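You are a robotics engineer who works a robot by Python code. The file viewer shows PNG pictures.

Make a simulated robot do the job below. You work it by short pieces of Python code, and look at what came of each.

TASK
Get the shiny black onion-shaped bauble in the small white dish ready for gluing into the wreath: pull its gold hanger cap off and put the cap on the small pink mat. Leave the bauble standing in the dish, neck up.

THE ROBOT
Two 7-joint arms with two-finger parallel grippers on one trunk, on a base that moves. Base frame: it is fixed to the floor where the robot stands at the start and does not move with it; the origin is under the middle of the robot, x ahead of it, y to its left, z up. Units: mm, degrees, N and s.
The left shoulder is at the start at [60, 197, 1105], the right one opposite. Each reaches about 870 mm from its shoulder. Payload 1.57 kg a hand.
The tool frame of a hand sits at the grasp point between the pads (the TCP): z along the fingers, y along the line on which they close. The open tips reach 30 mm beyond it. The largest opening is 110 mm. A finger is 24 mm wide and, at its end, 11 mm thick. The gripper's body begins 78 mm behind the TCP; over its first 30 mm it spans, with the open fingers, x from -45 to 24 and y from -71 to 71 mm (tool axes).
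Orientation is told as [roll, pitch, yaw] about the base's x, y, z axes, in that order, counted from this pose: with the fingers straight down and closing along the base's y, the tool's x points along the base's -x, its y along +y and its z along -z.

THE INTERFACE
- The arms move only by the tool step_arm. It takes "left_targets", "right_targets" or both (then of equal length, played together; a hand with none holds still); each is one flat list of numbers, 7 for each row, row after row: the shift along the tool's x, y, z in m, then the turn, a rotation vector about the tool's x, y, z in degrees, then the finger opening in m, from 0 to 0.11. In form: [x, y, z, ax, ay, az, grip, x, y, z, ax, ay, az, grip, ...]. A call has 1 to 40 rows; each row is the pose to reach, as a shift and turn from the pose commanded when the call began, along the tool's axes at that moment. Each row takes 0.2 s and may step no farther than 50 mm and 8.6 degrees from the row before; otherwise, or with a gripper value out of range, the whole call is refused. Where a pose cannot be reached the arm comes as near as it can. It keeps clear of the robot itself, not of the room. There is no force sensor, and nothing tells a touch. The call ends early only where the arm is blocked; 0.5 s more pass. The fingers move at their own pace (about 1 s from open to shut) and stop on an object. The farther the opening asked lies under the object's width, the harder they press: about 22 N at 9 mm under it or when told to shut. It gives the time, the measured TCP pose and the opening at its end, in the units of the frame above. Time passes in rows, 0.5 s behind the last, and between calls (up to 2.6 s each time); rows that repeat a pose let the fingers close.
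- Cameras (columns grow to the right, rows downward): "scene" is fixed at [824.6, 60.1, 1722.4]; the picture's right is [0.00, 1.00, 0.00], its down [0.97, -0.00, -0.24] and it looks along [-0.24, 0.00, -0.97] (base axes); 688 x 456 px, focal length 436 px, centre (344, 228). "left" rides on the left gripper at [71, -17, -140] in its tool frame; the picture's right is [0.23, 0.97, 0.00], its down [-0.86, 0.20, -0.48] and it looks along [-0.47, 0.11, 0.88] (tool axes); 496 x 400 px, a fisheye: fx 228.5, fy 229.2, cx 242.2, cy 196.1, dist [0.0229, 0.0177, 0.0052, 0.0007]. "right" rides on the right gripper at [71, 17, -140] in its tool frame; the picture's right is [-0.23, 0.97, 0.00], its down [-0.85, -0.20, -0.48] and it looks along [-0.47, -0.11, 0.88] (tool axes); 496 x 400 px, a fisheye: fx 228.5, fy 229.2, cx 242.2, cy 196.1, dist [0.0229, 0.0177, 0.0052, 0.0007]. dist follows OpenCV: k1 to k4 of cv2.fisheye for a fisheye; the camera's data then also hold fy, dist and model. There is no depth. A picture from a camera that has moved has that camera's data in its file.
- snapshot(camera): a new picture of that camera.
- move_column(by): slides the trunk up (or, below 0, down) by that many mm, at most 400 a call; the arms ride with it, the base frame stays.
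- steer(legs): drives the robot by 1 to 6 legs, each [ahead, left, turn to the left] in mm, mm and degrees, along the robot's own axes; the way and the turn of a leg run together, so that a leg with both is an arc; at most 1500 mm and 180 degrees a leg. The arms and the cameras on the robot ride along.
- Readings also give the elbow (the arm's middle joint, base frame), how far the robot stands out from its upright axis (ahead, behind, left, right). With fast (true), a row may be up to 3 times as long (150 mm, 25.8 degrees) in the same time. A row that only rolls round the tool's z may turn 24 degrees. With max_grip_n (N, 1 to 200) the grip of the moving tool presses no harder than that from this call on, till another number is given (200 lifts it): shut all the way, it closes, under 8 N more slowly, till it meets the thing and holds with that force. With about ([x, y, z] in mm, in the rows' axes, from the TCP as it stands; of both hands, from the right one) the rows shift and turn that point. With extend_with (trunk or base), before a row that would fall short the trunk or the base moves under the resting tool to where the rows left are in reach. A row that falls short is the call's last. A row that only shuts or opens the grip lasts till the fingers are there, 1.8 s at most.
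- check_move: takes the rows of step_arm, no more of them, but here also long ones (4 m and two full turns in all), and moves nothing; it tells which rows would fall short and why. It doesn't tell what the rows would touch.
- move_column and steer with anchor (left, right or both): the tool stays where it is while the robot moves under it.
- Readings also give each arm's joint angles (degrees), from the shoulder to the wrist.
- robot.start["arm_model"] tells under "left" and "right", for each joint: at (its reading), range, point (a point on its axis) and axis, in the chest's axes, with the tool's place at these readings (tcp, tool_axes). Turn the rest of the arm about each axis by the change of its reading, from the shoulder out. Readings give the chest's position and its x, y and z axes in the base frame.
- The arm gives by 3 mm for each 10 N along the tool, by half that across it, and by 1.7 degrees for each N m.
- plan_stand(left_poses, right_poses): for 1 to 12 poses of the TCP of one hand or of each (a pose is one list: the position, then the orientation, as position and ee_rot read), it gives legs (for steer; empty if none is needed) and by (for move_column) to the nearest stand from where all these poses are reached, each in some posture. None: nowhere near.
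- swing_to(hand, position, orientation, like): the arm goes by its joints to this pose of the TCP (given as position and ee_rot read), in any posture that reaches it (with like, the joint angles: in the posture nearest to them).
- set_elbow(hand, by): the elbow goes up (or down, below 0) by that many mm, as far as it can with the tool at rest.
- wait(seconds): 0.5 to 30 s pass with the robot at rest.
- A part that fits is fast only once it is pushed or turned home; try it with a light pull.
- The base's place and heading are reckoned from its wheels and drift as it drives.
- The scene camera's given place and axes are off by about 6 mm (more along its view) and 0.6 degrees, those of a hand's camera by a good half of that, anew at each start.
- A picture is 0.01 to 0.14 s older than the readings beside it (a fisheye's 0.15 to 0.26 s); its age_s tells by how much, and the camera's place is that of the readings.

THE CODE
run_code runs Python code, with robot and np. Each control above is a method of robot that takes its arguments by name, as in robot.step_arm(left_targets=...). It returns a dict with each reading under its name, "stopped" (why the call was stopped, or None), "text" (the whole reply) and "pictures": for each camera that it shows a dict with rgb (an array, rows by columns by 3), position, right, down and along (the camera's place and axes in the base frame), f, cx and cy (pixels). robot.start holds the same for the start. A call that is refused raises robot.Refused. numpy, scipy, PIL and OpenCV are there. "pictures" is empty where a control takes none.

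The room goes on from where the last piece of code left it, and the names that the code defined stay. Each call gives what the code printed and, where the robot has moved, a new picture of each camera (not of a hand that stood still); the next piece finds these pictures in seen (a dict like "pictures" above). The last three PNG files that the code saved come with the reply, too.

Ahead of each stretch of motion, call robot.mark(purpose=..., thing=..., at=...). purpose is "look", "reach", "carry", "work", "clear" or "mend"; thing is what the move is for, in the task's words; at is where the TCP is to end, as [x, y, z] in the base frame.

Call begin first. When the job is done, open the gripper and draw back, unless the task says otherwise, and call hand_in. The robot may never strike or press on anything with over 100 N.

Request:
begin()

```text
The code runs in /workdir/runs/start0.
time: 0.0
left_position: [470.5, 263.2, 966.0]
left_ee_rot: [0.0, -0.1, 0.0]
left_opening: 110.1
left_joint angles: [8.2, 22.5, -1.2, 106.7, 0.6, 50.8, -9.7]
left_elbow: [209.4, 220.2, 1378.0]
right_position: [415.8, -171.7, 1013.6]
right_ee_rot: [0.0, 0.2, 0.0]
right_opening: 110.1
right_joint angles: [-7.0, 8.5, -3.3, 116.6, 0.6, 54.9, 3.5]
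right_elbow: [141.5, -190.0, 1406.5]
trunk travel left (down, up): [-600.0, 390.0]
robot x, y, heading: [-0.9, 0.2, 0.3]
stands out: [518.0, 310.0, 335.0, 290.0]
chest position: [2.9, 0.1, 1104.4]
chest axes: [[1.0, 0.0, -0.002], [0.0, 1.0, -0.0003], [0.002, 0.0003, 1.0]]
at 0 s; pictures: scene, right, left
```

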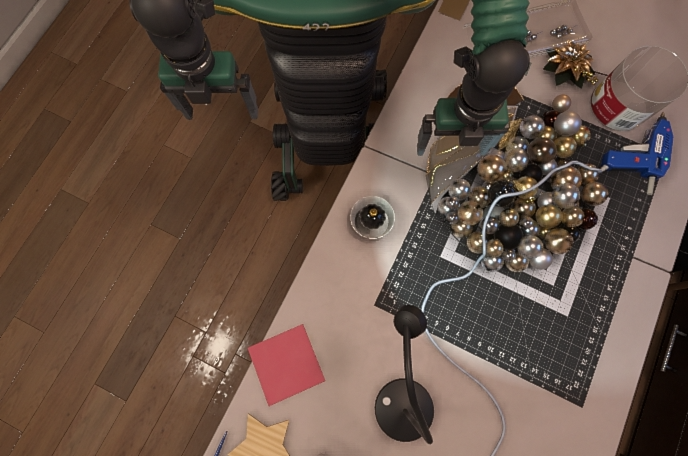

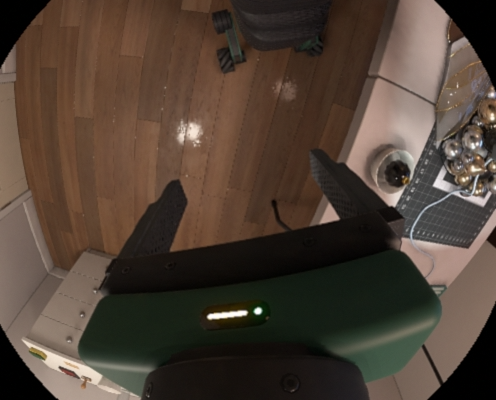

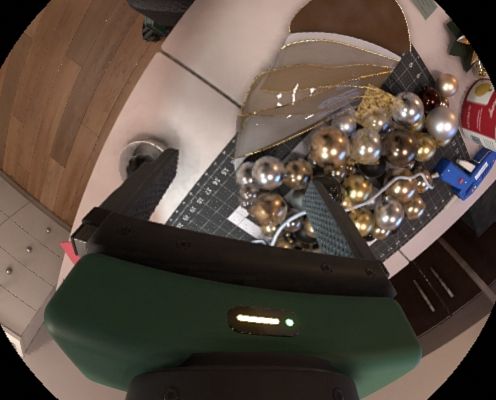

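```python
import cv2, json
from PIL import Image
S=robot.start
print(S.keys())
for k,v in S['pictures'].items():
    print(k,{a:b for a,b in v.items() if a!='rgb'})
print(S['arm_model'])
def crop(p,box,s,name):
    im=Image.fromarray(np.asarray(p['rgb']).astype(np.uint8)).crop(box)
    im=im.resize((im.width*s,im.height*s),Image.BICUBIC); im.save(name)
P=S['pictures']
crop(P['scene'],(332,178,412,258),10,'a.png')
crop(P['right'],(352,130,432,210),10,'b.png')
crop(P['scene'],(200,130,560,456),3,'c.png')
```

```text
dict_keys(['stopped', 'text', 'time', 'left_position', 'left_ee_rot', 'left_opening', 'left_joint angles', 'left_elbow', 'right_position', 'right_ee_rot', 'right_opening', 'right_joint angles', 'right_elbow', 'trunk travel left (down, up)', 'robot x, y, heading', 'stands out', 'chest position', 'chest axes', 'pictures', 'arm_model'])
scene {'position': array([ 824.6,   60.1, 1722.4]), 'right': array([0.0013, 1.    , 0.    ]), 'down': array([ 0.9718, -0.0013, -0.2359]), 'along': array([-2.359e-01,  3.000e-04, -9.718e-01]), 'f': 435.5, 'cx': 344.0, 'cy': 228.0, 'age_s': 0.027}
right {'position': array([ 345.8, -156. , 1155.3]), 'right': array([2.270e-01, 9.739e-01, 3.000e-04]), 'down': array([ 0.8555, -0.1996,  0.4779]), 'along': array([ 0.4654, -0.1083, -0.8784]), 'f': 228.5, 'cx': 242.2, 'cy': 196.1, 'fy': 229.2, 'dist': array([0.0229, 0.0177, 0.0052, 0.0007]), 'model': 'fisheye', 'age_s': 0.194}
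left {'position': array([ 399.8,  247. , 1105. ]), 'right': array([-0.2252,  0.9743,  0.0015]), 'down': array([0.8568, 0.1972, 0.4764]), 'along': array([ 0.4639,  0.1086, -0.8792]), 'f': 228.5, 'cx': 242.2, 'cy': 196.1, 'fy': 229.2, 'dist': array([0.0229, 0.0177, 0.0052, 0.0007]), 'model': 'fisheye', 'age_s': 0.186}
{'left': {'at': [8.23, 22.49, -1.18, 106.69, 0.6, 50.76, -9.7], 'range': [[-129.0, 129.0], [-18.0, 155.0], [-147.0, 147.0], [2.0, 147.0], [-164.0, 164.0], [-115.0, 115.0], [-172.0, 172.0]], 'point': [[58.0, 196.9, -98.9], [57.8, 196.8, 1.1], [92.9, 201.9, 87.3], [207.2, 219.2, 274.9], [305.1, 235.5, 240.0], [466.1, 263.0, 107.5], [466.3, 263.1, 37.5]], 'axis': [[-0.002, -0.0003, 1.0], [-0.1432, 0.9897, 0.0], [-0.3767, -0.0545, -0.9247], [-0.162, 0.9868, 0.0079], [-0.7654, -0.1307, 0.6301], [-0.1685, 0.9857, -0.0002], [-0.0031, -0.0003, 1.0]], 'slides': [False, False, False, False, False, False, False], 'tcp': [466.9, 263.1, -135.5], 'tool_axes': [[-1.0, 0.0, -0.0031], [0.0, 1.0, 0.0003], [0.0031, 0.0003, -1.0]]}, 'right': {'at': [-7.0, 8.46, -3.26, 116.61, 0.57, 54.89, 3.45], 'range': [[-129.0, 129.0], [-18.0, 155.0], [-147.0, 147.0], [2.0, 147.0], [-164.0, 164.0], [-115.0, 115.0], [-172.0, 172.0]], 'point': [[58.0, -197.5, -99.0], [57.8, -197.5, 1.0], [71.2, -195.9, 93.2], [137.6, -189.8, 303.2], [238.9, -183.3, 275.6], [411.0, -173.0, 155.1], [411.2, -173.0, 85.1]], 'axis': [[0.002, 0.0003, -1.0], [-0.1218, 0.9926, 0.0001], [0.1441, 0.0176, 0.9894], [-0.0658, 0.9978, -0.0082], [0.8182, 0.0493, -0.5728], [-0.0601, 0.9982, 0.0], [0.0029, 0.0001, -1.0]], 'slides': [False, False, False, False, False, False, False], 'tcp': [411.7, -172.9, -87.9], 'tool_axes': [[-1.0, 0.0001, -0.0029], [0.0001, 1.0, 0.0001], [0.0029, 0.0001, -1.0]]}}
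at 0 s; pictures: a.png, b.png, c.png
```

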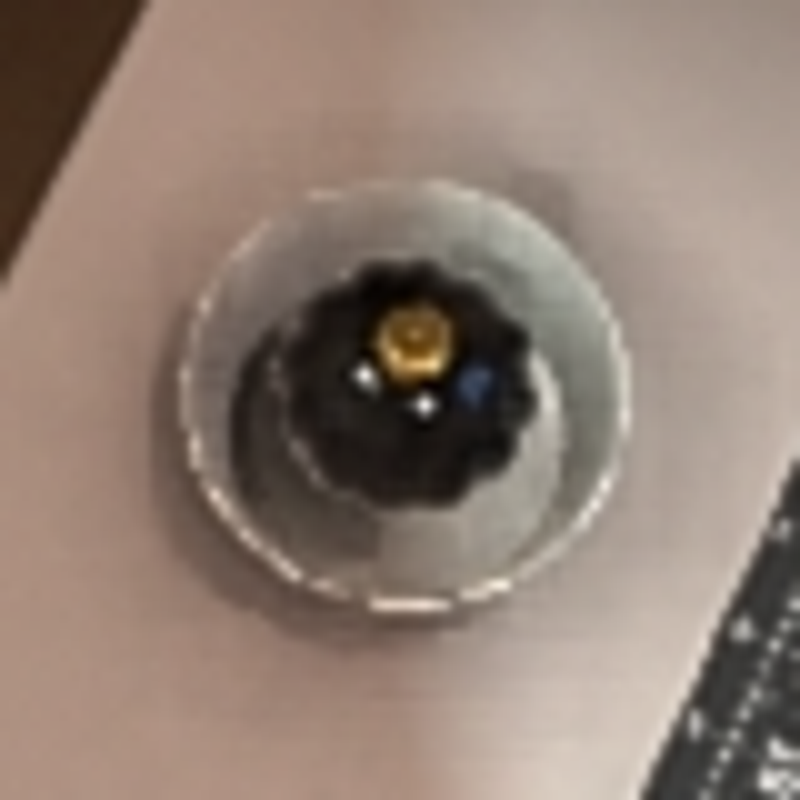

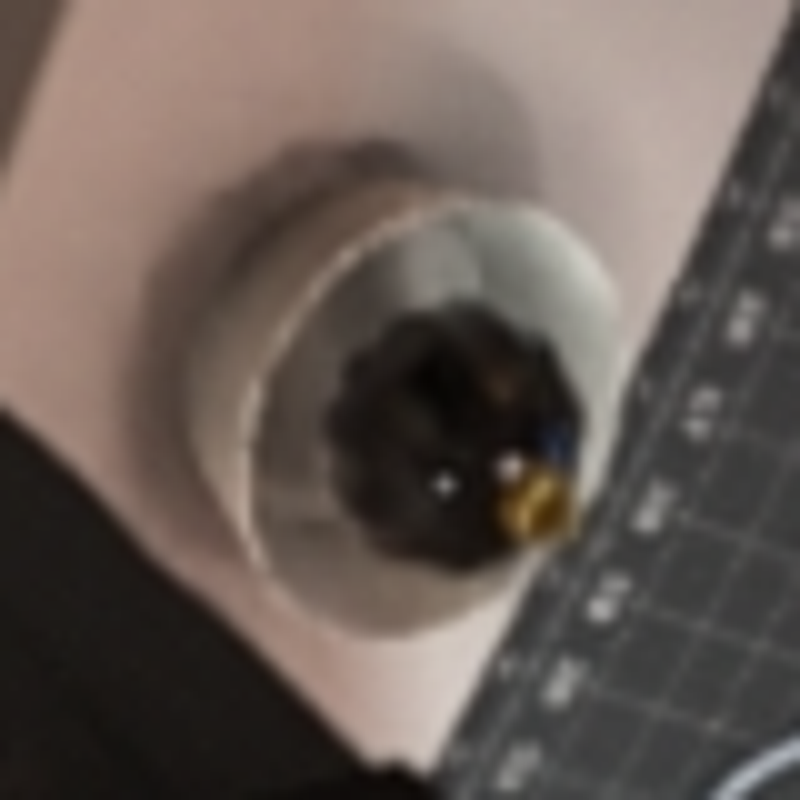

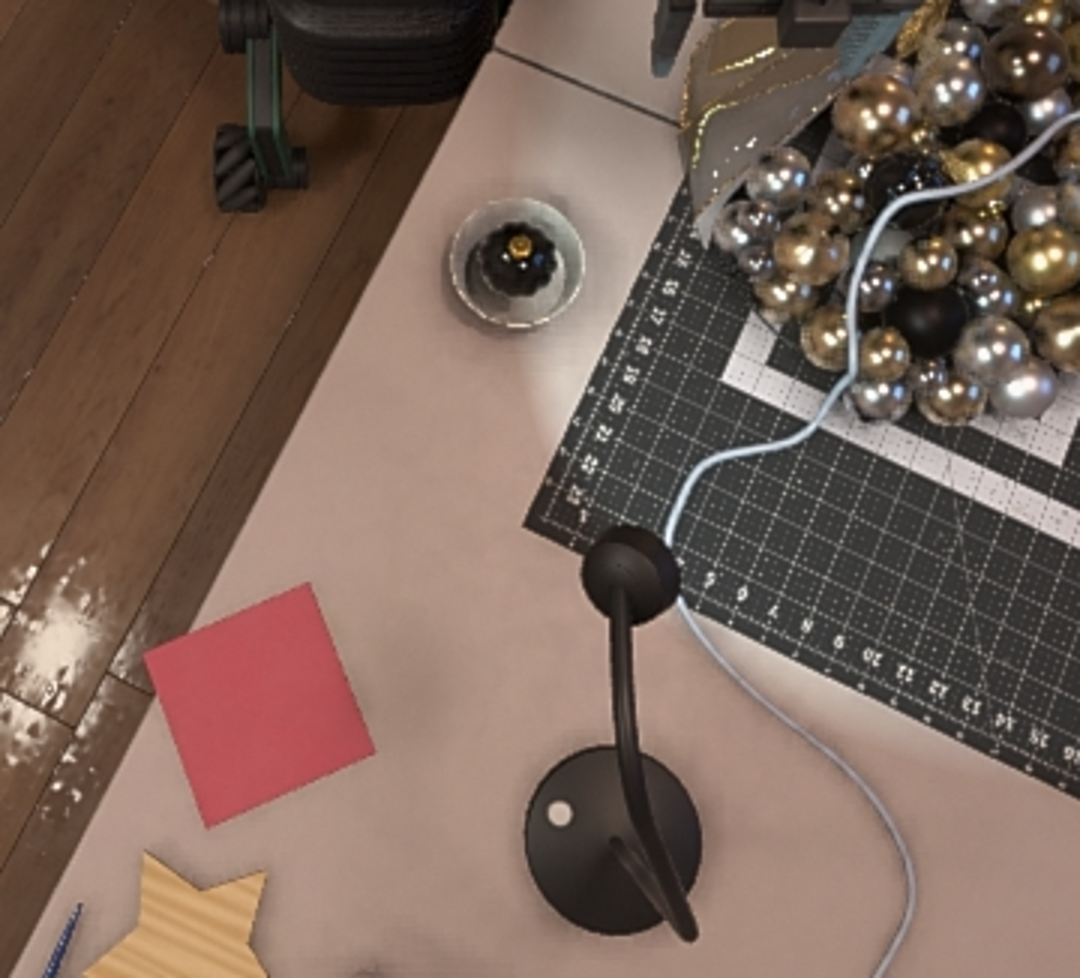

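```python
def ray(p,u,v):
    if p.get('model')=='fisheye':
        K=np.array([[p['f'],0,p['cx']],[0,p['fy'],p['cy']],[0,0,1.]])
        xd=(u-p['cx'])/p['f']; yd=(v-p['cy'])/p['fy']; td=np.hypot(xd,yd); k=p['dist']; t=td
        for _ in range(30):
            t=t-(t*(1+k[0]*t**2+k[1]*t**4+k[2]*t**6+k[3]*t**8)-td)/(1+3*k[0]*t**2+5*k[1]*t**4+7*k[2]*t**6+9*k[3]*t**8)
        d=np.array([np.sin(t)*xd/max(td,1e-9),np.sin(t)*yd/max(td,1e-9),np.cos(t)])
    else:
        d=np.array([(u-p['cx'])/p['f'],(v-p['cy'])/p['f'],1.])
    w=d[0]*np.array(p['right'])+d[1]*np.array(p['down'])+d[2]*np.array(p['along'])
    return np.array(p['position'],float),w/np.linalg.norm(w)
def proj(p,X):
    X=np.atleast_2d(X)-np.array(p['position']); c=np.stack([X@np.array(p[a]) for a in('right','down','along')],1)
    if p.get('model')=='fisheye':
        r=np.hypot(c[:,0],c[:,1]); t=np.arctan2(r,c[:,2]); k=p['dist']
        td=t*(1+k[0]*t**2+k[1]*t**4+k[2]*t**6+k[3]*t**8)
        return np.stack([p['cx']+p['f']*td*c[:,0]/r,p['cy']+p['fy']*td*c[:,1]/r],1)
    return np.stack([p['cx']+p['f']*c[:,0]/c[:,2],p['cy']+p['f']*c[:,1]/c[:,2]],1)
def tri(rays):
    A=np.zeros((3,3));b=np.zeros(3)
    for o,d in rays:
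        M=np.eye(3)-np.outer(d,d);A+=M;b+=M@o
    X=np.linalg.solve(A,b)
    return X,[round(float(np.linalg.norm(np.cross(X-o,d))),1) for o,d in rays]
def onz(p,u,v,z):
    o,d=ray(p,u,v); return o+d*(z-o[2])/d[2]
np.set_printoptions(precision=1,suppress=True)
print('cap',tri([ray(P['scene'],332+41.4-.5,178+34-.5),ray(P['right'],352+53.8-.5,130+51-.5)]))
print('ball',tri([ray(P['scene'],332+41-.5,178+38.3-.5),ray(P['right'],352+45.5-.5,130+43.7-.5)]))
print('rim',tri([ray(P['scene'],332+40.5-.5,178+39.4-.5),ray(P['right'],352+43.2-.5,130+42-.5)]))
print('seam',tri([ray(P['scene'],365,146),ray(P['right'],368.5,75.5),ray(P['left'],160,50)]))
crop(P['left'],(100,20,280,260),5,'a.png')
crop(P['right'],(300,40,496,320),4,'b.png')
crop(P['scene'],(340,0,688,280),3,'c.png')
```

```text
cap (array([567.1, 122.1, 809.5]), [1.6, 1.6])
ball (array([567.1, 123.9, 775.4]), [0.9, 0.9])
rim (array([567.1, 123.5, 766.6]), [0.7, 0.7])
seam (array([370.3, 104.5, 709.9]), [9.1, 6.2, 3.9])
at 0 s; pictures: a.png, b.png, c.png
```

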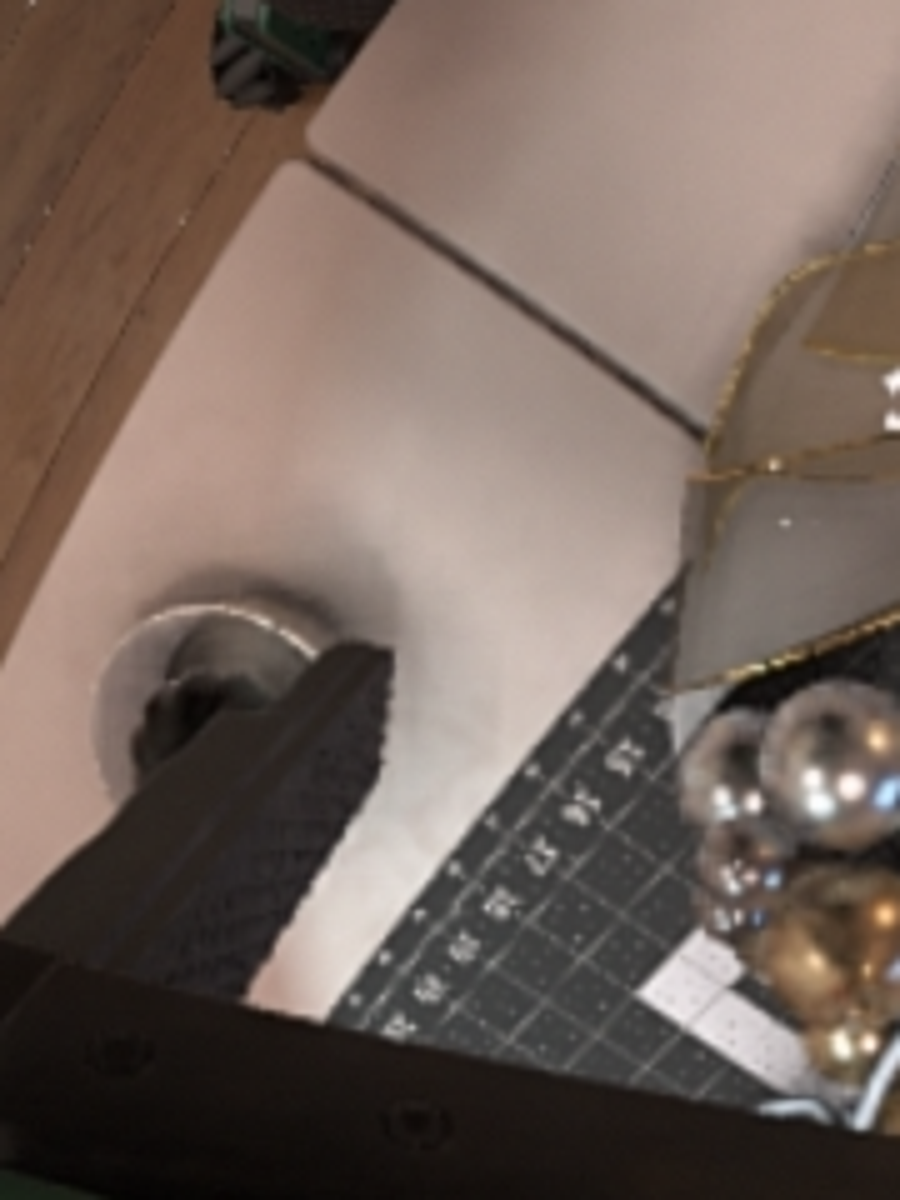

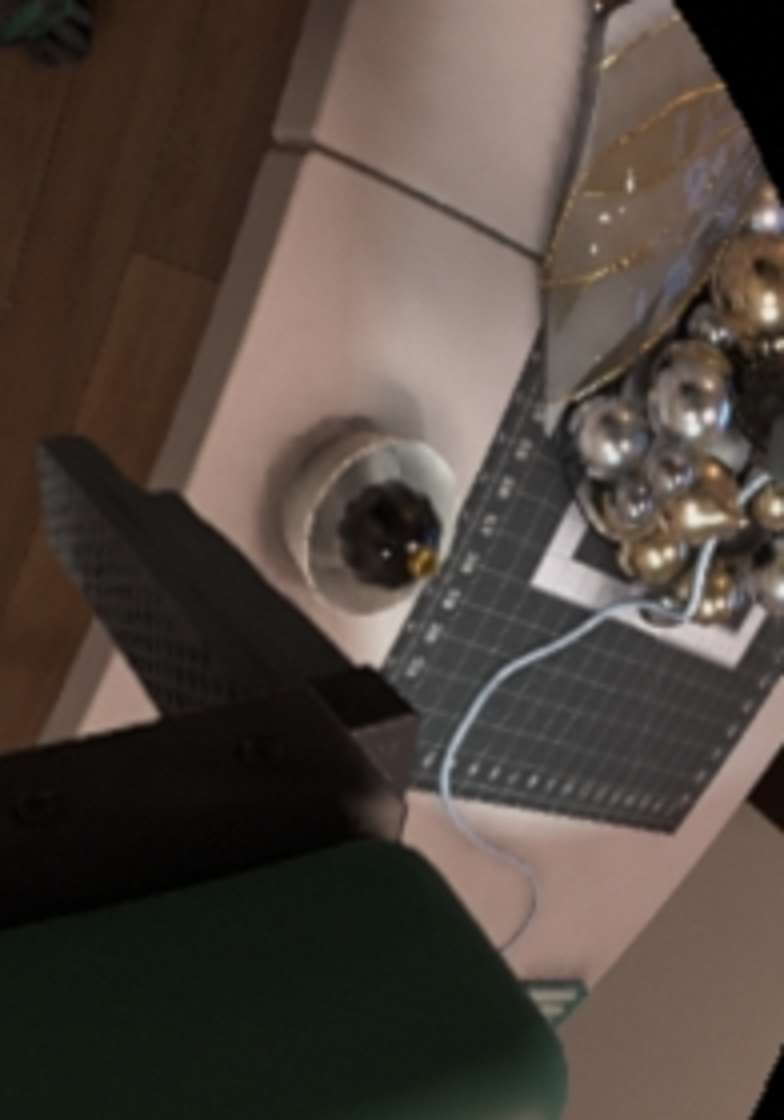

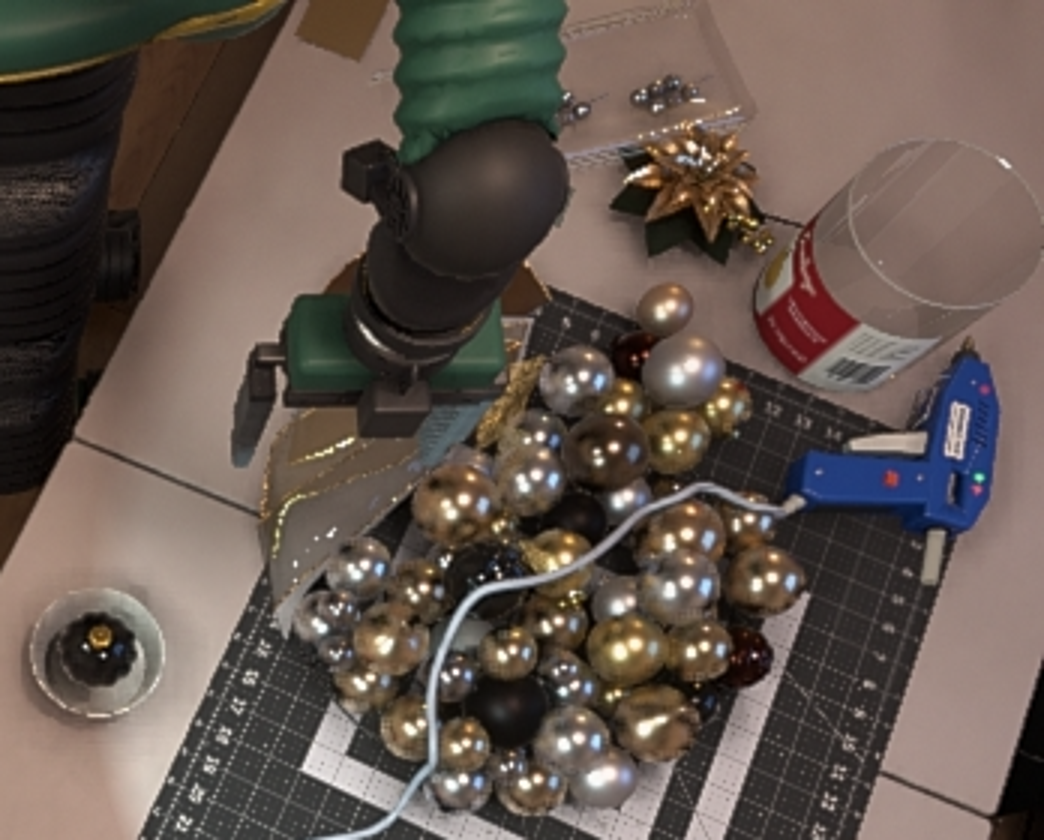

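```python
sc,R_,L_=P['scene'],P['right'],P['left']
print('seam',tri([ray(sc,364.8,145.2),ray(R_,377.7,75.7),ray(L_,160.5,51.1)]))
print('L',tri([ray(sc,440.5,254.8),ray(R_,432.5,185.2),ray(L_,226.9,218.1)]))
print('L lr',tri([ray(R_,432.5,185.2),ray(L_,226.9,218.1)]))
print('seam lr',tri([ray(R_,377.7,75.7),ray(L_,160.5,51.1)]))
print('corner',tri([ray(sc,582,406),ray(R_,468,247.5)]))
for z in (730,):
    m=[onz(sc,200+u/3-.5,130+v/3-.5,z) for u,v in[(145,657),(310,582),(375,752),(207,828)]]
    print(np.array(m),np.mean(m,0))
    print('lamp base',onz(sc,404,409.5,z+15))
    print('edge',onz(sc,364.8,145.2,z),onz(sc,201,455,z))
for z in (900,1000,1100,1200): print('lamp head',onz(sc,410,321,z),onz(sc,430,442,z))
print('rim',[onz(sc,332+u/10-.5,178+v/10-.5,767) for u,v in[(182,395),(630,395),(405,180),(405,607)]])
print('ball',[onz(sc,332+u/10-.5,178+v/10-.5,775) for u,v in[(285,385),(537,385),(410,258),(410,508)]])
print('cap',[onz(sc,332+u/10-.5,178+v/10-.5,809) for u,v in[(377,340),(453,340),(414,303),(414,380)]])
crop(P['right'],(0,180,496,400),2,'b.png')
crop(P['left'],(0,180,496,400),2,'a.png')
```

```text
seam (array([373.3, 109.8, 728. ]), [2.1, 1.0, 1.4])
L (array([649. , 277.8, 735.4]), [4.1, 1.1, 3.3])
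L lr (array([647.4, 274.4, 737.3]), [0.2, 0.2])
seam lr (array([373.2, 108.4, 728.3]), [0.2, 0.2])
corner (array([976.6, 567.1, 727.8]), [1.9, 1.9])
[[ 855.9 -151.3  730. ]
 [ 802.4  -31.5  730. ]
 [ 922.1   17.8  730. ]
 [ 973.2 -101.2  730. ]] [888.4 -66.6 730. ]
lamp base [979.2 185.7 745. ]
edge [374.3 111.8 730. ] [1069.5 -237.9  730. ]
lamp head [801.9 182.  900. ] [1007.5  209.1  900. ]
lamp head [ 804.7  167.2 1000. ] [ 985.2  191.  1000. ]
lamp head [ 807.4  152.4 1100. ] [ 963.   172.9 1100. ]
lamp head [ 810.2  137.6 1200. ] [ 940.8  154.8 1200. ]
rim [array([567. ,  73.4, 767. ]), array([567.1, 175.1, 767. ]), array([515.9, 124.9, 767. ]), array([616.3, 123.2, 767. ])]
ball [array([566.8,  96.5, 775. ]), array([566.9, 153.3, 775. ]), array([537. , 125.2, 775. ]), array([595.4, 124.2, 775. ])]
cap [array([566. , 115.3, 809. ]), array([566. , 131.9, 809. ]), array([557.6, 123.5, 809. ]), array([575. , 123.2, 809. ])]
at 0 s; pictures: b.png, a.png
```

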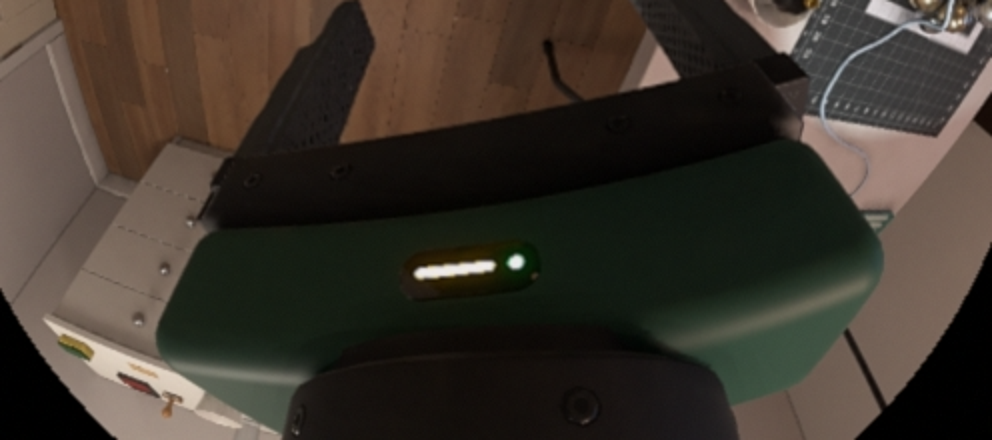

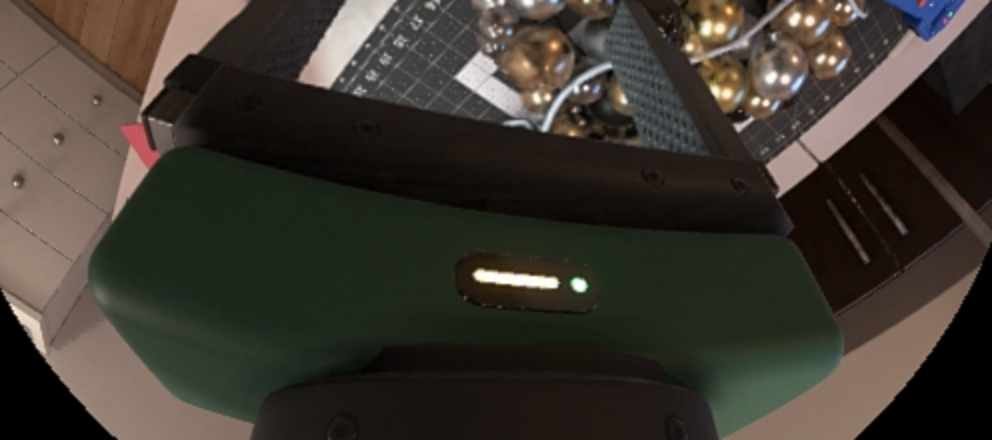

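```python
from scipy.spatial.transform import Rotation as Rot, Slerp
R0=np.diag([-1.,1,-1])
def RM(rpy): return Rot.from_euler('xyz',rpy,degrees=True).as_matrix()@R0
def RPY(R): return Rot.from_matrix(R@R0.T).as_euler('xyz',degrees=True)
cmd={h:(np.array(S[h+'_position'],float),RM(S[h+'_ee_rot']),110.) for h in('left','right')}
def rows_of(h,poses):
    p0,Rc,_=cmd[h]; out=[]
    for p,R,g in poses:
        out+=list(Rc.T@(np.array(p)-p0)/1000)+list(Rot.from_matrix(Rc.T@R).as_rotvec(degrees=True))+[g/1000]
    return [float(x) for x in out]
def ease(t): return 0.5*t+0.5*(3*t*t-2*t**3)
def seg(a,b,n,via=None,e=ease):
    sl=Slerp([0,1],Rot.from_matrix([a[1],b[1]])); out=[]
    for i in range(1,n+1):
        t=min(1,e(i/n))
        p=(1-t)*np.array(a[0])+t*np.array(b[0]) if via is None else (1-t)**2*np.array(a[0])+2*t*(1-t)*np.array(via)+t*t*np.array(b[0])
        out.append((p,sl(t).as_matrix(),b[2]))
    return out
def go(left=None,right=None,**kw):
    a={}
    if left: a['left_targets']=rows_of('left',left)
    if right: a['right_targets']=rows_of('right',right)
    r=robot.step_arm(**a,**kw)
    if left: cmd['left']=left[-1]
    if right: cmd['right']=right[-1]
    print(r['text']); return r
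def chk(left=None,right=None):
    a={}
    if left: a['left_targets']=rows_of('left',left)
    if right: a['right_targets']=rows_of('right',right)
    print(robot.check_move(**a)['text'])
# ribbon tip and edge
print('ribbon tip',tri([ray(R_,300+548/4-.5,40+403/4-.5),ray(L_,100+672/5-.5,20+692/5-.5)]))
print('ribbon b',tri([ray(R_,300+547/4-.5,40+286/4-.5),ray(L_,100+692/5-.5,20+479/5-.5)]))
print('silver ball',tri([ray(R_,300+610/4-.5,40+434/4-.5),ray(sc,340+327/3-.5,620/3-.5)]))
print('silver ball2',tri([ray(R_,300+690/4-.5,40+388/4-.5),ray(sc,340+358/3-.5,568/3-.5),ray(L_,267.5,172.5)]))
C=np.array([567,123.5,773.])
RL=RM([0,-55,-18]); RR=RM([0,0,15])
Lpre=(C-110*RL[:,2],RL,76.); Rpre=(np.array([567,123,905.]),RR,40.)
print(Lpre[0])
l=seg(cmd['left'],Lpre,12); r=seg(cmd['right'],Rpre,12)
chk(l,r)
chk(l+[(C-15*RL[:,2],RL,70.)]*2, r+[Rpre,(np.array([567,123,830.]),RR,40.)])
```

```text
ribbon tip (array([524.2, 262. , 741.8]), [0.2, 0.2])
ribbon b (array([453.8, 252.8, 743.7]), [1.2, 1.2])
silver ball (array([541. , 299.8, 761.5]), [1.3, 1.3])
silver ball2 (array([509.7, 314.3, 802.1]), [6.2, 2.7, 5.1])
[481.3 151.3 836.1]
every row is in reach
every row is in reach
at 0 s; pictures: scene
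```

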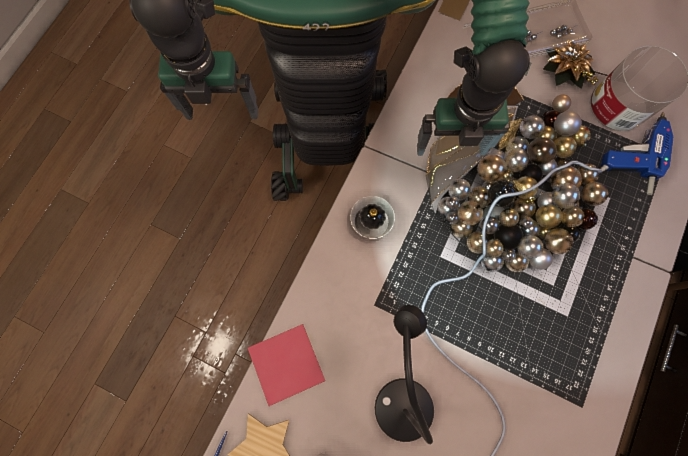

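```python
robot.mark(purpose="reach",thing="black onion-shaped bauble (left hand) and its gold hanger cap (right hand)",at=[float(x) for x in Lpre[0]])
l=seg(cmd['left'],Lpre,13); r=seg(cmd['right'],Rpre,13)
r1=go(l,r)
```

```text
time: 3.8
left_position: [479.1, 152.0, 838.0]
left_ee_rot: [-0.4, -54.9, -17.5]
left_opening: 76.1
left_joint angles: [44.2, 58.1, 37.1, 143.8, -11.3, -55.6, -41.9]
left_elbow: [275.8, 378.5, 1244.5]
right_position: [567.0, 123.3, 908.0]
right_ee_rot: [0.0, -0.2, 15.2]
right_opening: 39.4
right_joint angles: [-27.7, 62.3, 11.6, 46.7, -10.8, 71.5, 21.5]
right_elbow: [314.3, -54.6, 1214.4]
left joints allow a turn about the tool's z of: [190.0, -220.0]
right joints allow a turn about the tool's z of: [0.0, -210.0]
trunk travel left (down, up): [-600.0, 390.0]
robot x, y, heading: [-0.9, 0.2, 0.3]
stands out: [617.0, 310.0, 451.0, 290.0]
chest position: [3.2, 1.3, 1102.5]
chest axes: [[1.0, 0.0, -0.0025], [0.0, 1.0, -0.0017], [0.0025, 0.0017, 1.0]]
at 4 s; pictures: scene, right, left
```

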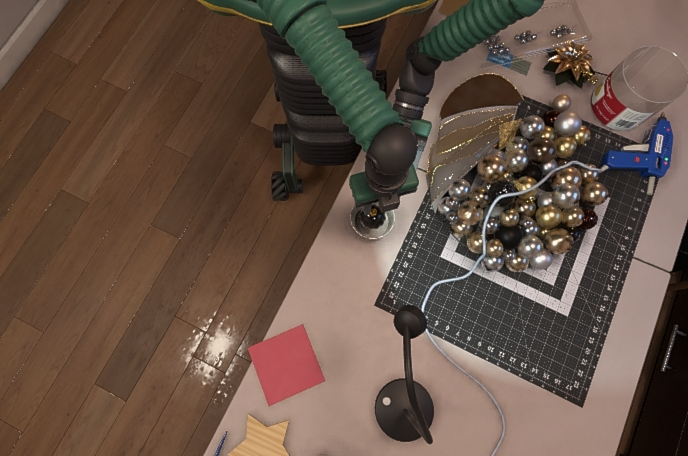

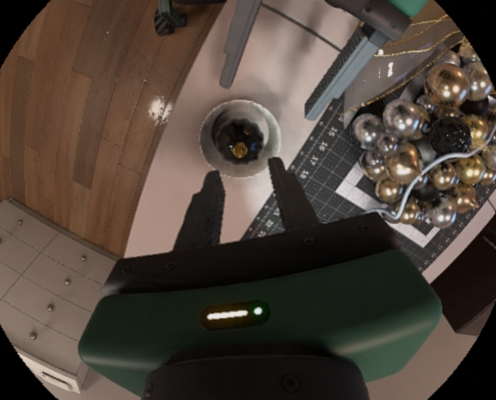

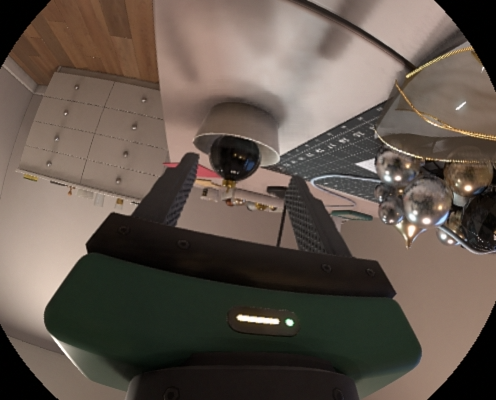

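```python
def virt(p,target,size_mm,name,n=900,up=(0,0,1),pts=None,grid=None):
    o=np.array(p['position']); d=np.array(target)-o; D=np.linalg.norm(d); d/=D
    rt=np.cross(d,up); rt/=np.linalg.norm(rt); dn=np.cross(d,rt)
    a=(np.arange(n)-n/2+.5)*size_mm/n
    U,V=np.meshgrid(a,a); X=np.array(target)+U.reshape(-1,1)*rt+V.reshape(-1,1)*dn
    uv=proj(p,X).astype(np.float32).reshape(n,n,2)
    im=cv2.remap(np.asarray(p['rgb']).astype(np.uint8),uv[...,0],uv[...,1],cv2.INTER_CUBIC)
    im=(255*(im/255.)**0.7).astype(np.uint8)
    def to(X):
        v=np.atleast_2d(X)-o; s=D/(v@d); return np.stack([(v@rt)*s,(v@dn)*s],1)*n/size_mm+n/2
    if pts is not None:
        for q in to(np.array(pts)): cv2.circle(im,(int(q[0]),int(q[1])),2,(0,255,0),-1)
    Image.fromarray(im).save(name)
    def vray(u,v):
        X=np.array(target)+((u-n/2)*rt+(v-n/2)*dn)*size_mm/n; w=X-o; return o,w/np.linalg.norm(w)
    return vray
A={k:robot.snapshot(camera=k)['pictures'][k] for k in('left','right')}
for k in A: print(A[k]['position'],A[k]['along'],seen[k]['position'])
vl=virt(A['left'],[567,123.5,775],130,'a.png')
vr=virt(A['right'],[567,123.5,775],130,'b.png',up=(1,0,0))
```

```text
[327.  183.6 859.1] [ 1.  -0.2 -0.1] [327.  183.6 859.1]
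[ 494.   121.3 1047.8] [ 0.5  0.  -0.9] [ 494.   121.3 1047.8]
at 4 s; pictures: a.png, b.png
```

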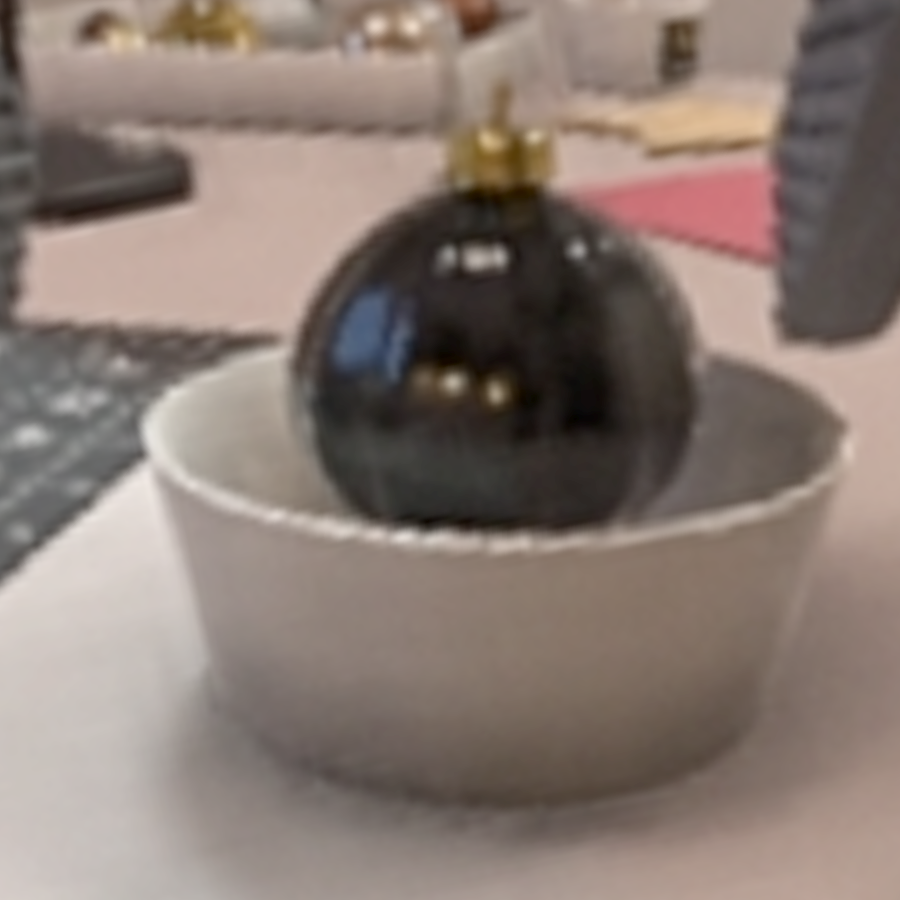

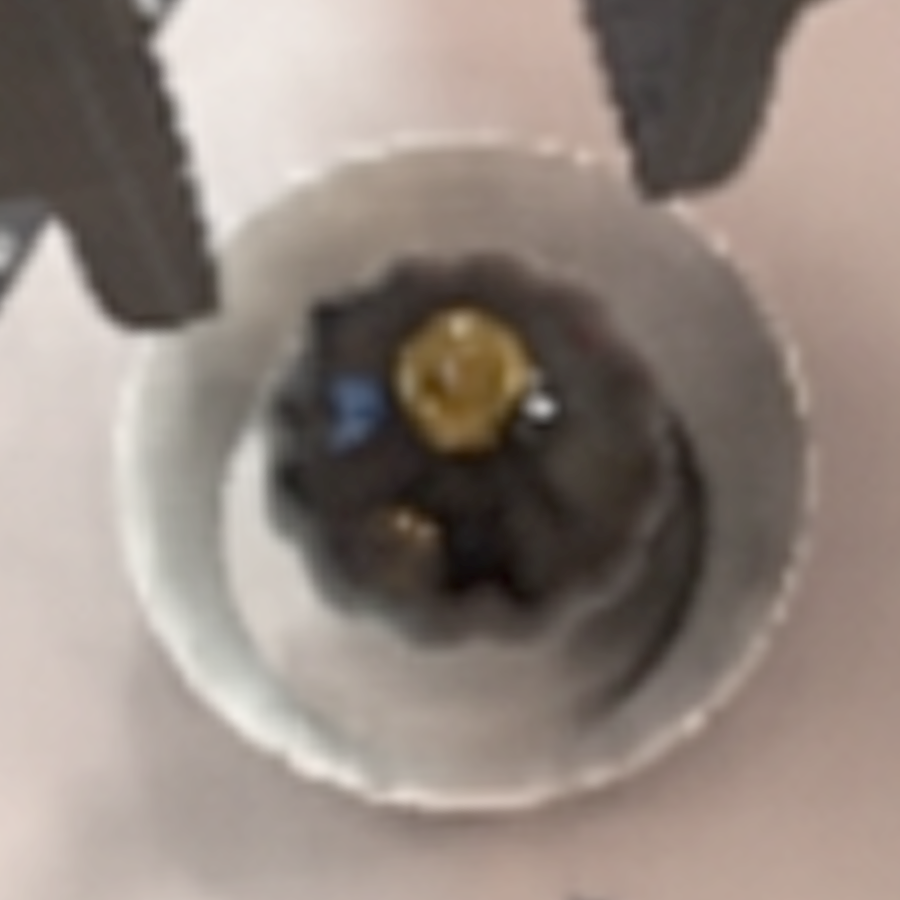

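```python
print('ball',tri([vl(498,383),vr(468,447)]))
print('rim',tri([vl(496,435),vr(467,468)]))
print('captop',tri([vl(501,143),vr(463,372)]))
print('capmid',tri([vl(501,160),vr(463,381)]))
def pose(r,h): return np.array(r[h+'_position']),RM(r[h+'_ee_rot']),r[h+'_opening']
def tips(r,h,zs=(30,),xs=(-6,6)):
    p,R,g=pose(r,h); return [p+R@np.array([x,s*g/2,z]) for s in(-1,1) for z in zs for x in xs]
rs=robot.snapshot(camera='scene'); print(rs['text'])
def over(p,box,s,name,pts):
    im=Image.fromarray(np.asarray(p['rgb']).astype(np.uint8)).crop(box); im=im.resize((im.width*s,im.height*s),Image.BICUBIC)
    im=(255*(np.array(im)/255.)**0.65).astype(np.uint8)
    for q in proj(p,np.array(pts)): cv2.circle(im,(int((q[0]+.5-box[0])*s),int((q[1]+.5-box[1])*s)),3,(0,255,0),-1)
    Image.fromarray(im).save(name)
pts=tips(r1,'left',(30,),(-6,0,6))+tips(r1,'left',(0,),(-12,0,12))+tips(r1,'right',(30,),(-6,0,6))+tips(r1,'right',(0,),(-12,0,12))
over(A['left'],(140,100,340,260),6,'a.png',pts)
over(A['right'],(170,0,400,250),5,'b.png',pts)
```

```text
ball (array([564. , 119.2, 785.8]), [1.8, 1.8])
rim (array([562.9, 119.5, 778.4]), [1.7, 1.7])
captop (array([564.2, 119.4, 819.8]), [2.3, 2.3])
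capmid (array([563.7, 119.4, 817.5]), [2.2, 2.2])
taken
at 4 s; pictures: a.png, b.png
```

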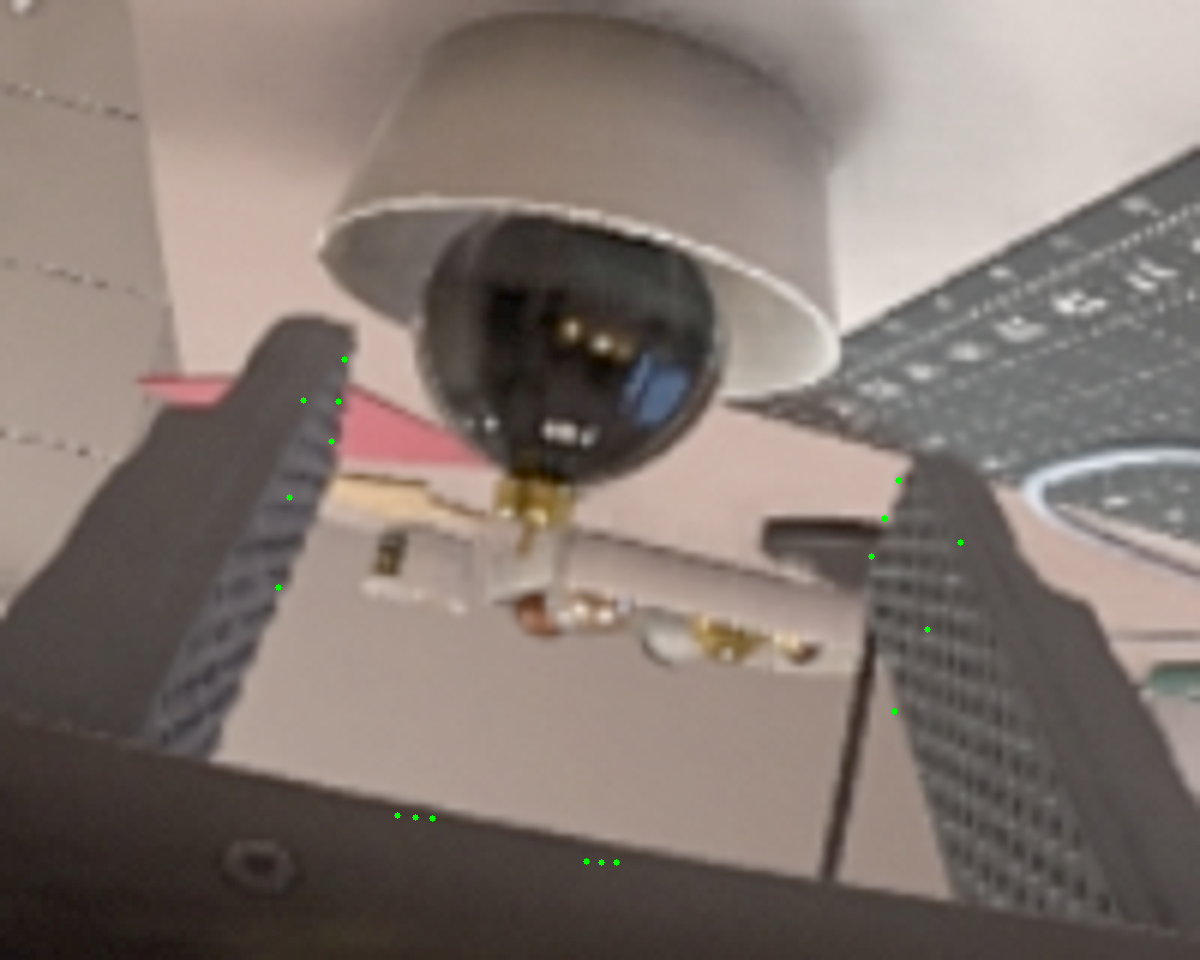

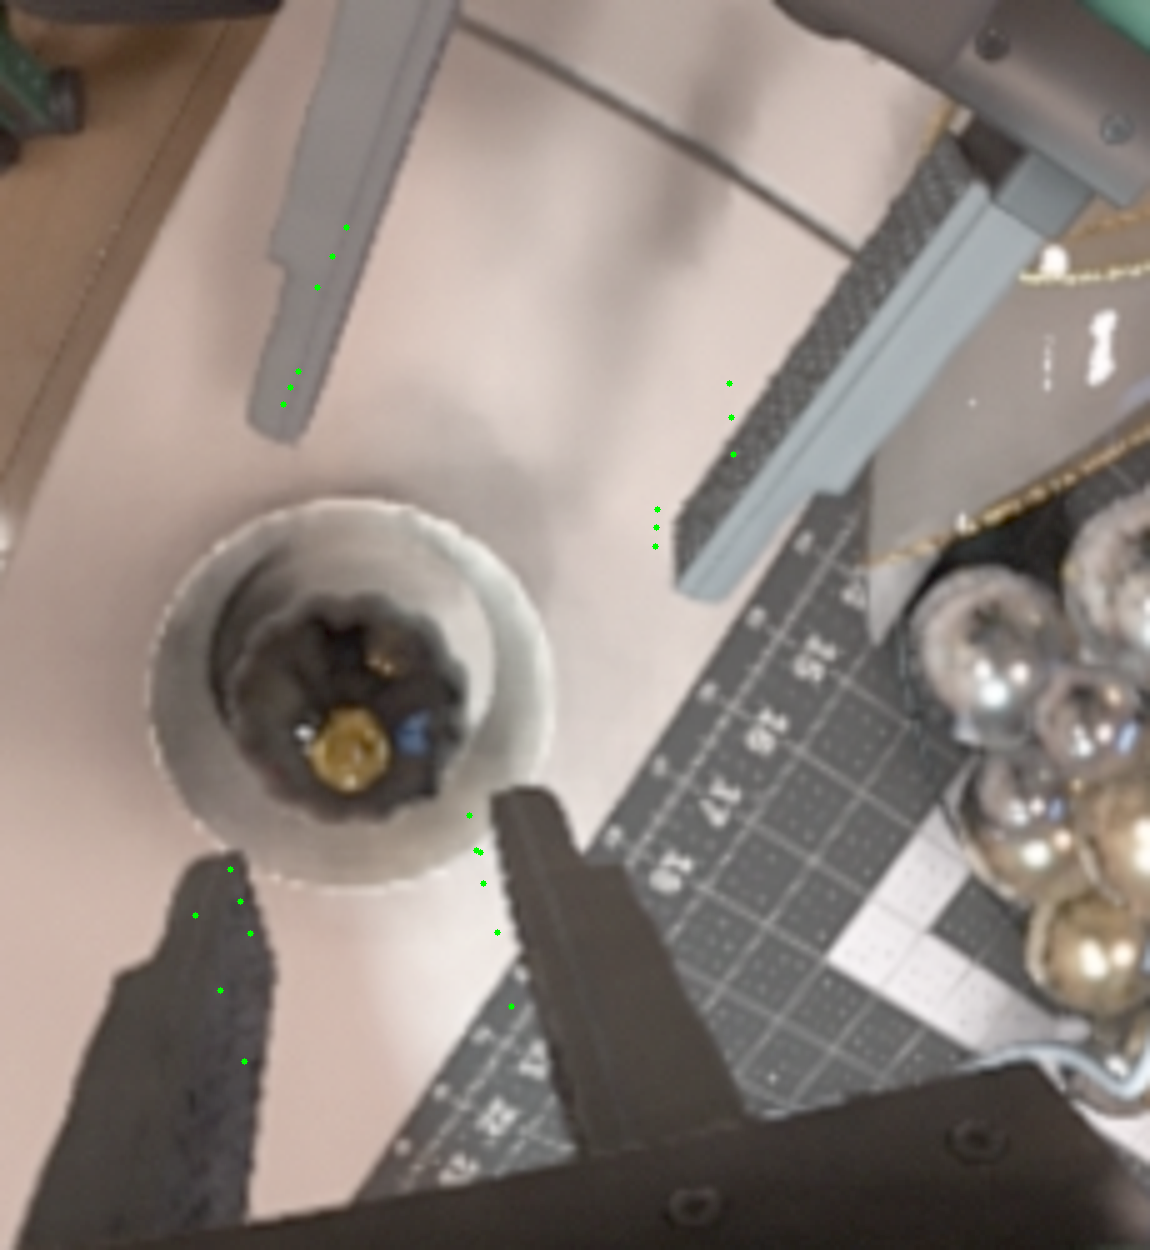

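```python
from scipy.optimize import least_squares
def corr(p,x):
    B=np.stack([p['right'],p['down'],p['along']],1); q=dict(p)
    q['position']=np.array(p['position'])+B@x[:3]
    B2=B@Rot.from_rotvec(x[3:6],degrees=True).as_matrix()
    q['right'],q['down'],q['along']=B2.T; return q
def px(u,v,box,s): return np.array([box[0]+u/s-.5,box[1]+v/s-.5])
def vpx(p,vr_,u,v):
    o,d=vr_(u,v); return proj(p,o+200*d)[0]
def tp(r,h,x,s,z=30):
    p,R,g=pose(r,h); return p+R@np.array([x,s*g/2,z])
bl,br=(140,100),(170,0)
known=[('left',A['left'],px(355,326,bl,6),tp(r1,'left',11,-1)),('left',A['left'],px(914,457,bl,6),tp(r1,'left',11,1)),
       ('left',A['left'],px(865,588,bl,6),tp(r1,'left',-11,1)),
       ('right',A['right'],px(297,443,br,5),tp(r1,'left',-11,-1)),('right',A['right'],px(680,592,br,5),tp(r1,'left',-11,1)),
       ('right',A['right'],px(675,520,br,5),tp(r1,'left',11,1)),
       ('right',A['right'],px(492,793,br,5),tp(r1,'right',11,1)),('right',A['right'],px(243,851,br,5),tp(r1,'right',11,-1))]
feat={'ball':[('left',A['left'],vpx(A['left'],vl,498,383)),('right',A['right'],vpx(A['right'],vr,468,447)),('scene',sc,np.array([372.6,215.8])),('right',R_,np.array([397.,173.2]))],
      'cap':[('left',A['left'],vpx(A['left'],vl,501,160)),('right',A['right'],vpx(A['right'],vr,463,381)),('scene',sc,np.array([372.9,211.6])),('right',R_,np.array([405.3,180.5]))],
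      'L':[('scene',sc,np.array([440.5,254.8])),('right',R_,np.array([432.5,185.2])),('left',L_,np.array([226.9,218.1])),('right',A['right'],px(829,958,br,5))],
      'seam':[('scene',sc,np.array([364.8,145.2])),('right',R_,np.array([377.7,75.7])),('left',L_,np.array([160.5,51.1]))],
      'rib':[('right',R_,np.array([436.5,140.25])),('left',L_,np.array([233.9,157.9])),('right',A['right'],px(866,567,br,5))],
      'matc':[('scene',sc,px(145,657,(200,130),3)),('left',A['left'],px(135,380,bl,6))]}
def BA(known,feat):
    names=list(feat); ci={'left':0,'right':1,'scene':2}
    X0=[tri([ray(p,*uv) for c,p,uv in feat[n]])[0] for n in names]
    def f(x):
        res=[]
        for c,p,uv,X in known: res+=list((proj(corr(p,x[6*ci[c]:6*ci[c]+6]),X)[0]-uv)/0.8)
        for i,n in enumerate(names):
            for c,p,uv in feat[n]: res+=list((proj(corr(p,x[6*ci[c]:6*ci[c]+6]),x[18+3*i:21+3*i])[0]-uv)/0.7)
        res+=list(x[:18]/np.array(([2.5]*3+[.3]*3)*2+[5,5,8,.5,.5,.5]))
        return np.array(res)
    s=least_squares(f,np.r_[np.zeros(18),np.ravel(X0)])
    print(np.round(s.x[:18].reshape(3,6),2)); print('rms',np.sqrt(np.mean(s.fun**2)),np.abs(s.fun).max())
    for i,n in enumerate(names): print(n,s.x[18+3*i:21+3*i])
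    return {c:s.x[6*i:6*i+6] for c,i in ci.items()},{n:s.x[18+3*i:21+3*i] for i,n in enumerate(names)}
cal,XX=BA(known,feat)
cx,cy=XX['ball'][:2]
def circ(r,z,n=36,c=None):
    c=(cx,cy) if c is None else c
    return [[c[0]+r*np.cos(a),c[1]+r*np.sin(a),z] for a in np.linspace(0,2*np.pi,n,endpoint=False)]
pts=circ(29,XX['ball'][2])+circ(50,777)+circ(7.5,813,12)+circ(7.5,821,12)+circ(39,734)
_=virt(corr(A['left'],cal['left']),XX['ball'],130,'a.png',pts=pts)
_=virt(corr(A['right'],cal['right']),XX['ball'],130,'b.png',up=(1,0,0),pts=pts)
```

```text
[[-0.6  0.2 -1.3  0.3 -0.   0.1]
 [-4.6 -1.6 -4.2  0.1  0.1  0.1]
 [-2.2 -3.2  3.   0.2 -0.3  0.5]]
rms 0.8639167990467419 2.8390364005009694
ball [561.9 116.8 784.5]
cap [562.1 116.8 816.2]
L [644.9 273.2 740. ]
seam [369.7 107.  729.9]
rib [521.6 260.6 743.1]
matc [ 846.8 -158.9  737.1]
at 4 s; pictures: a.png, b.png
```

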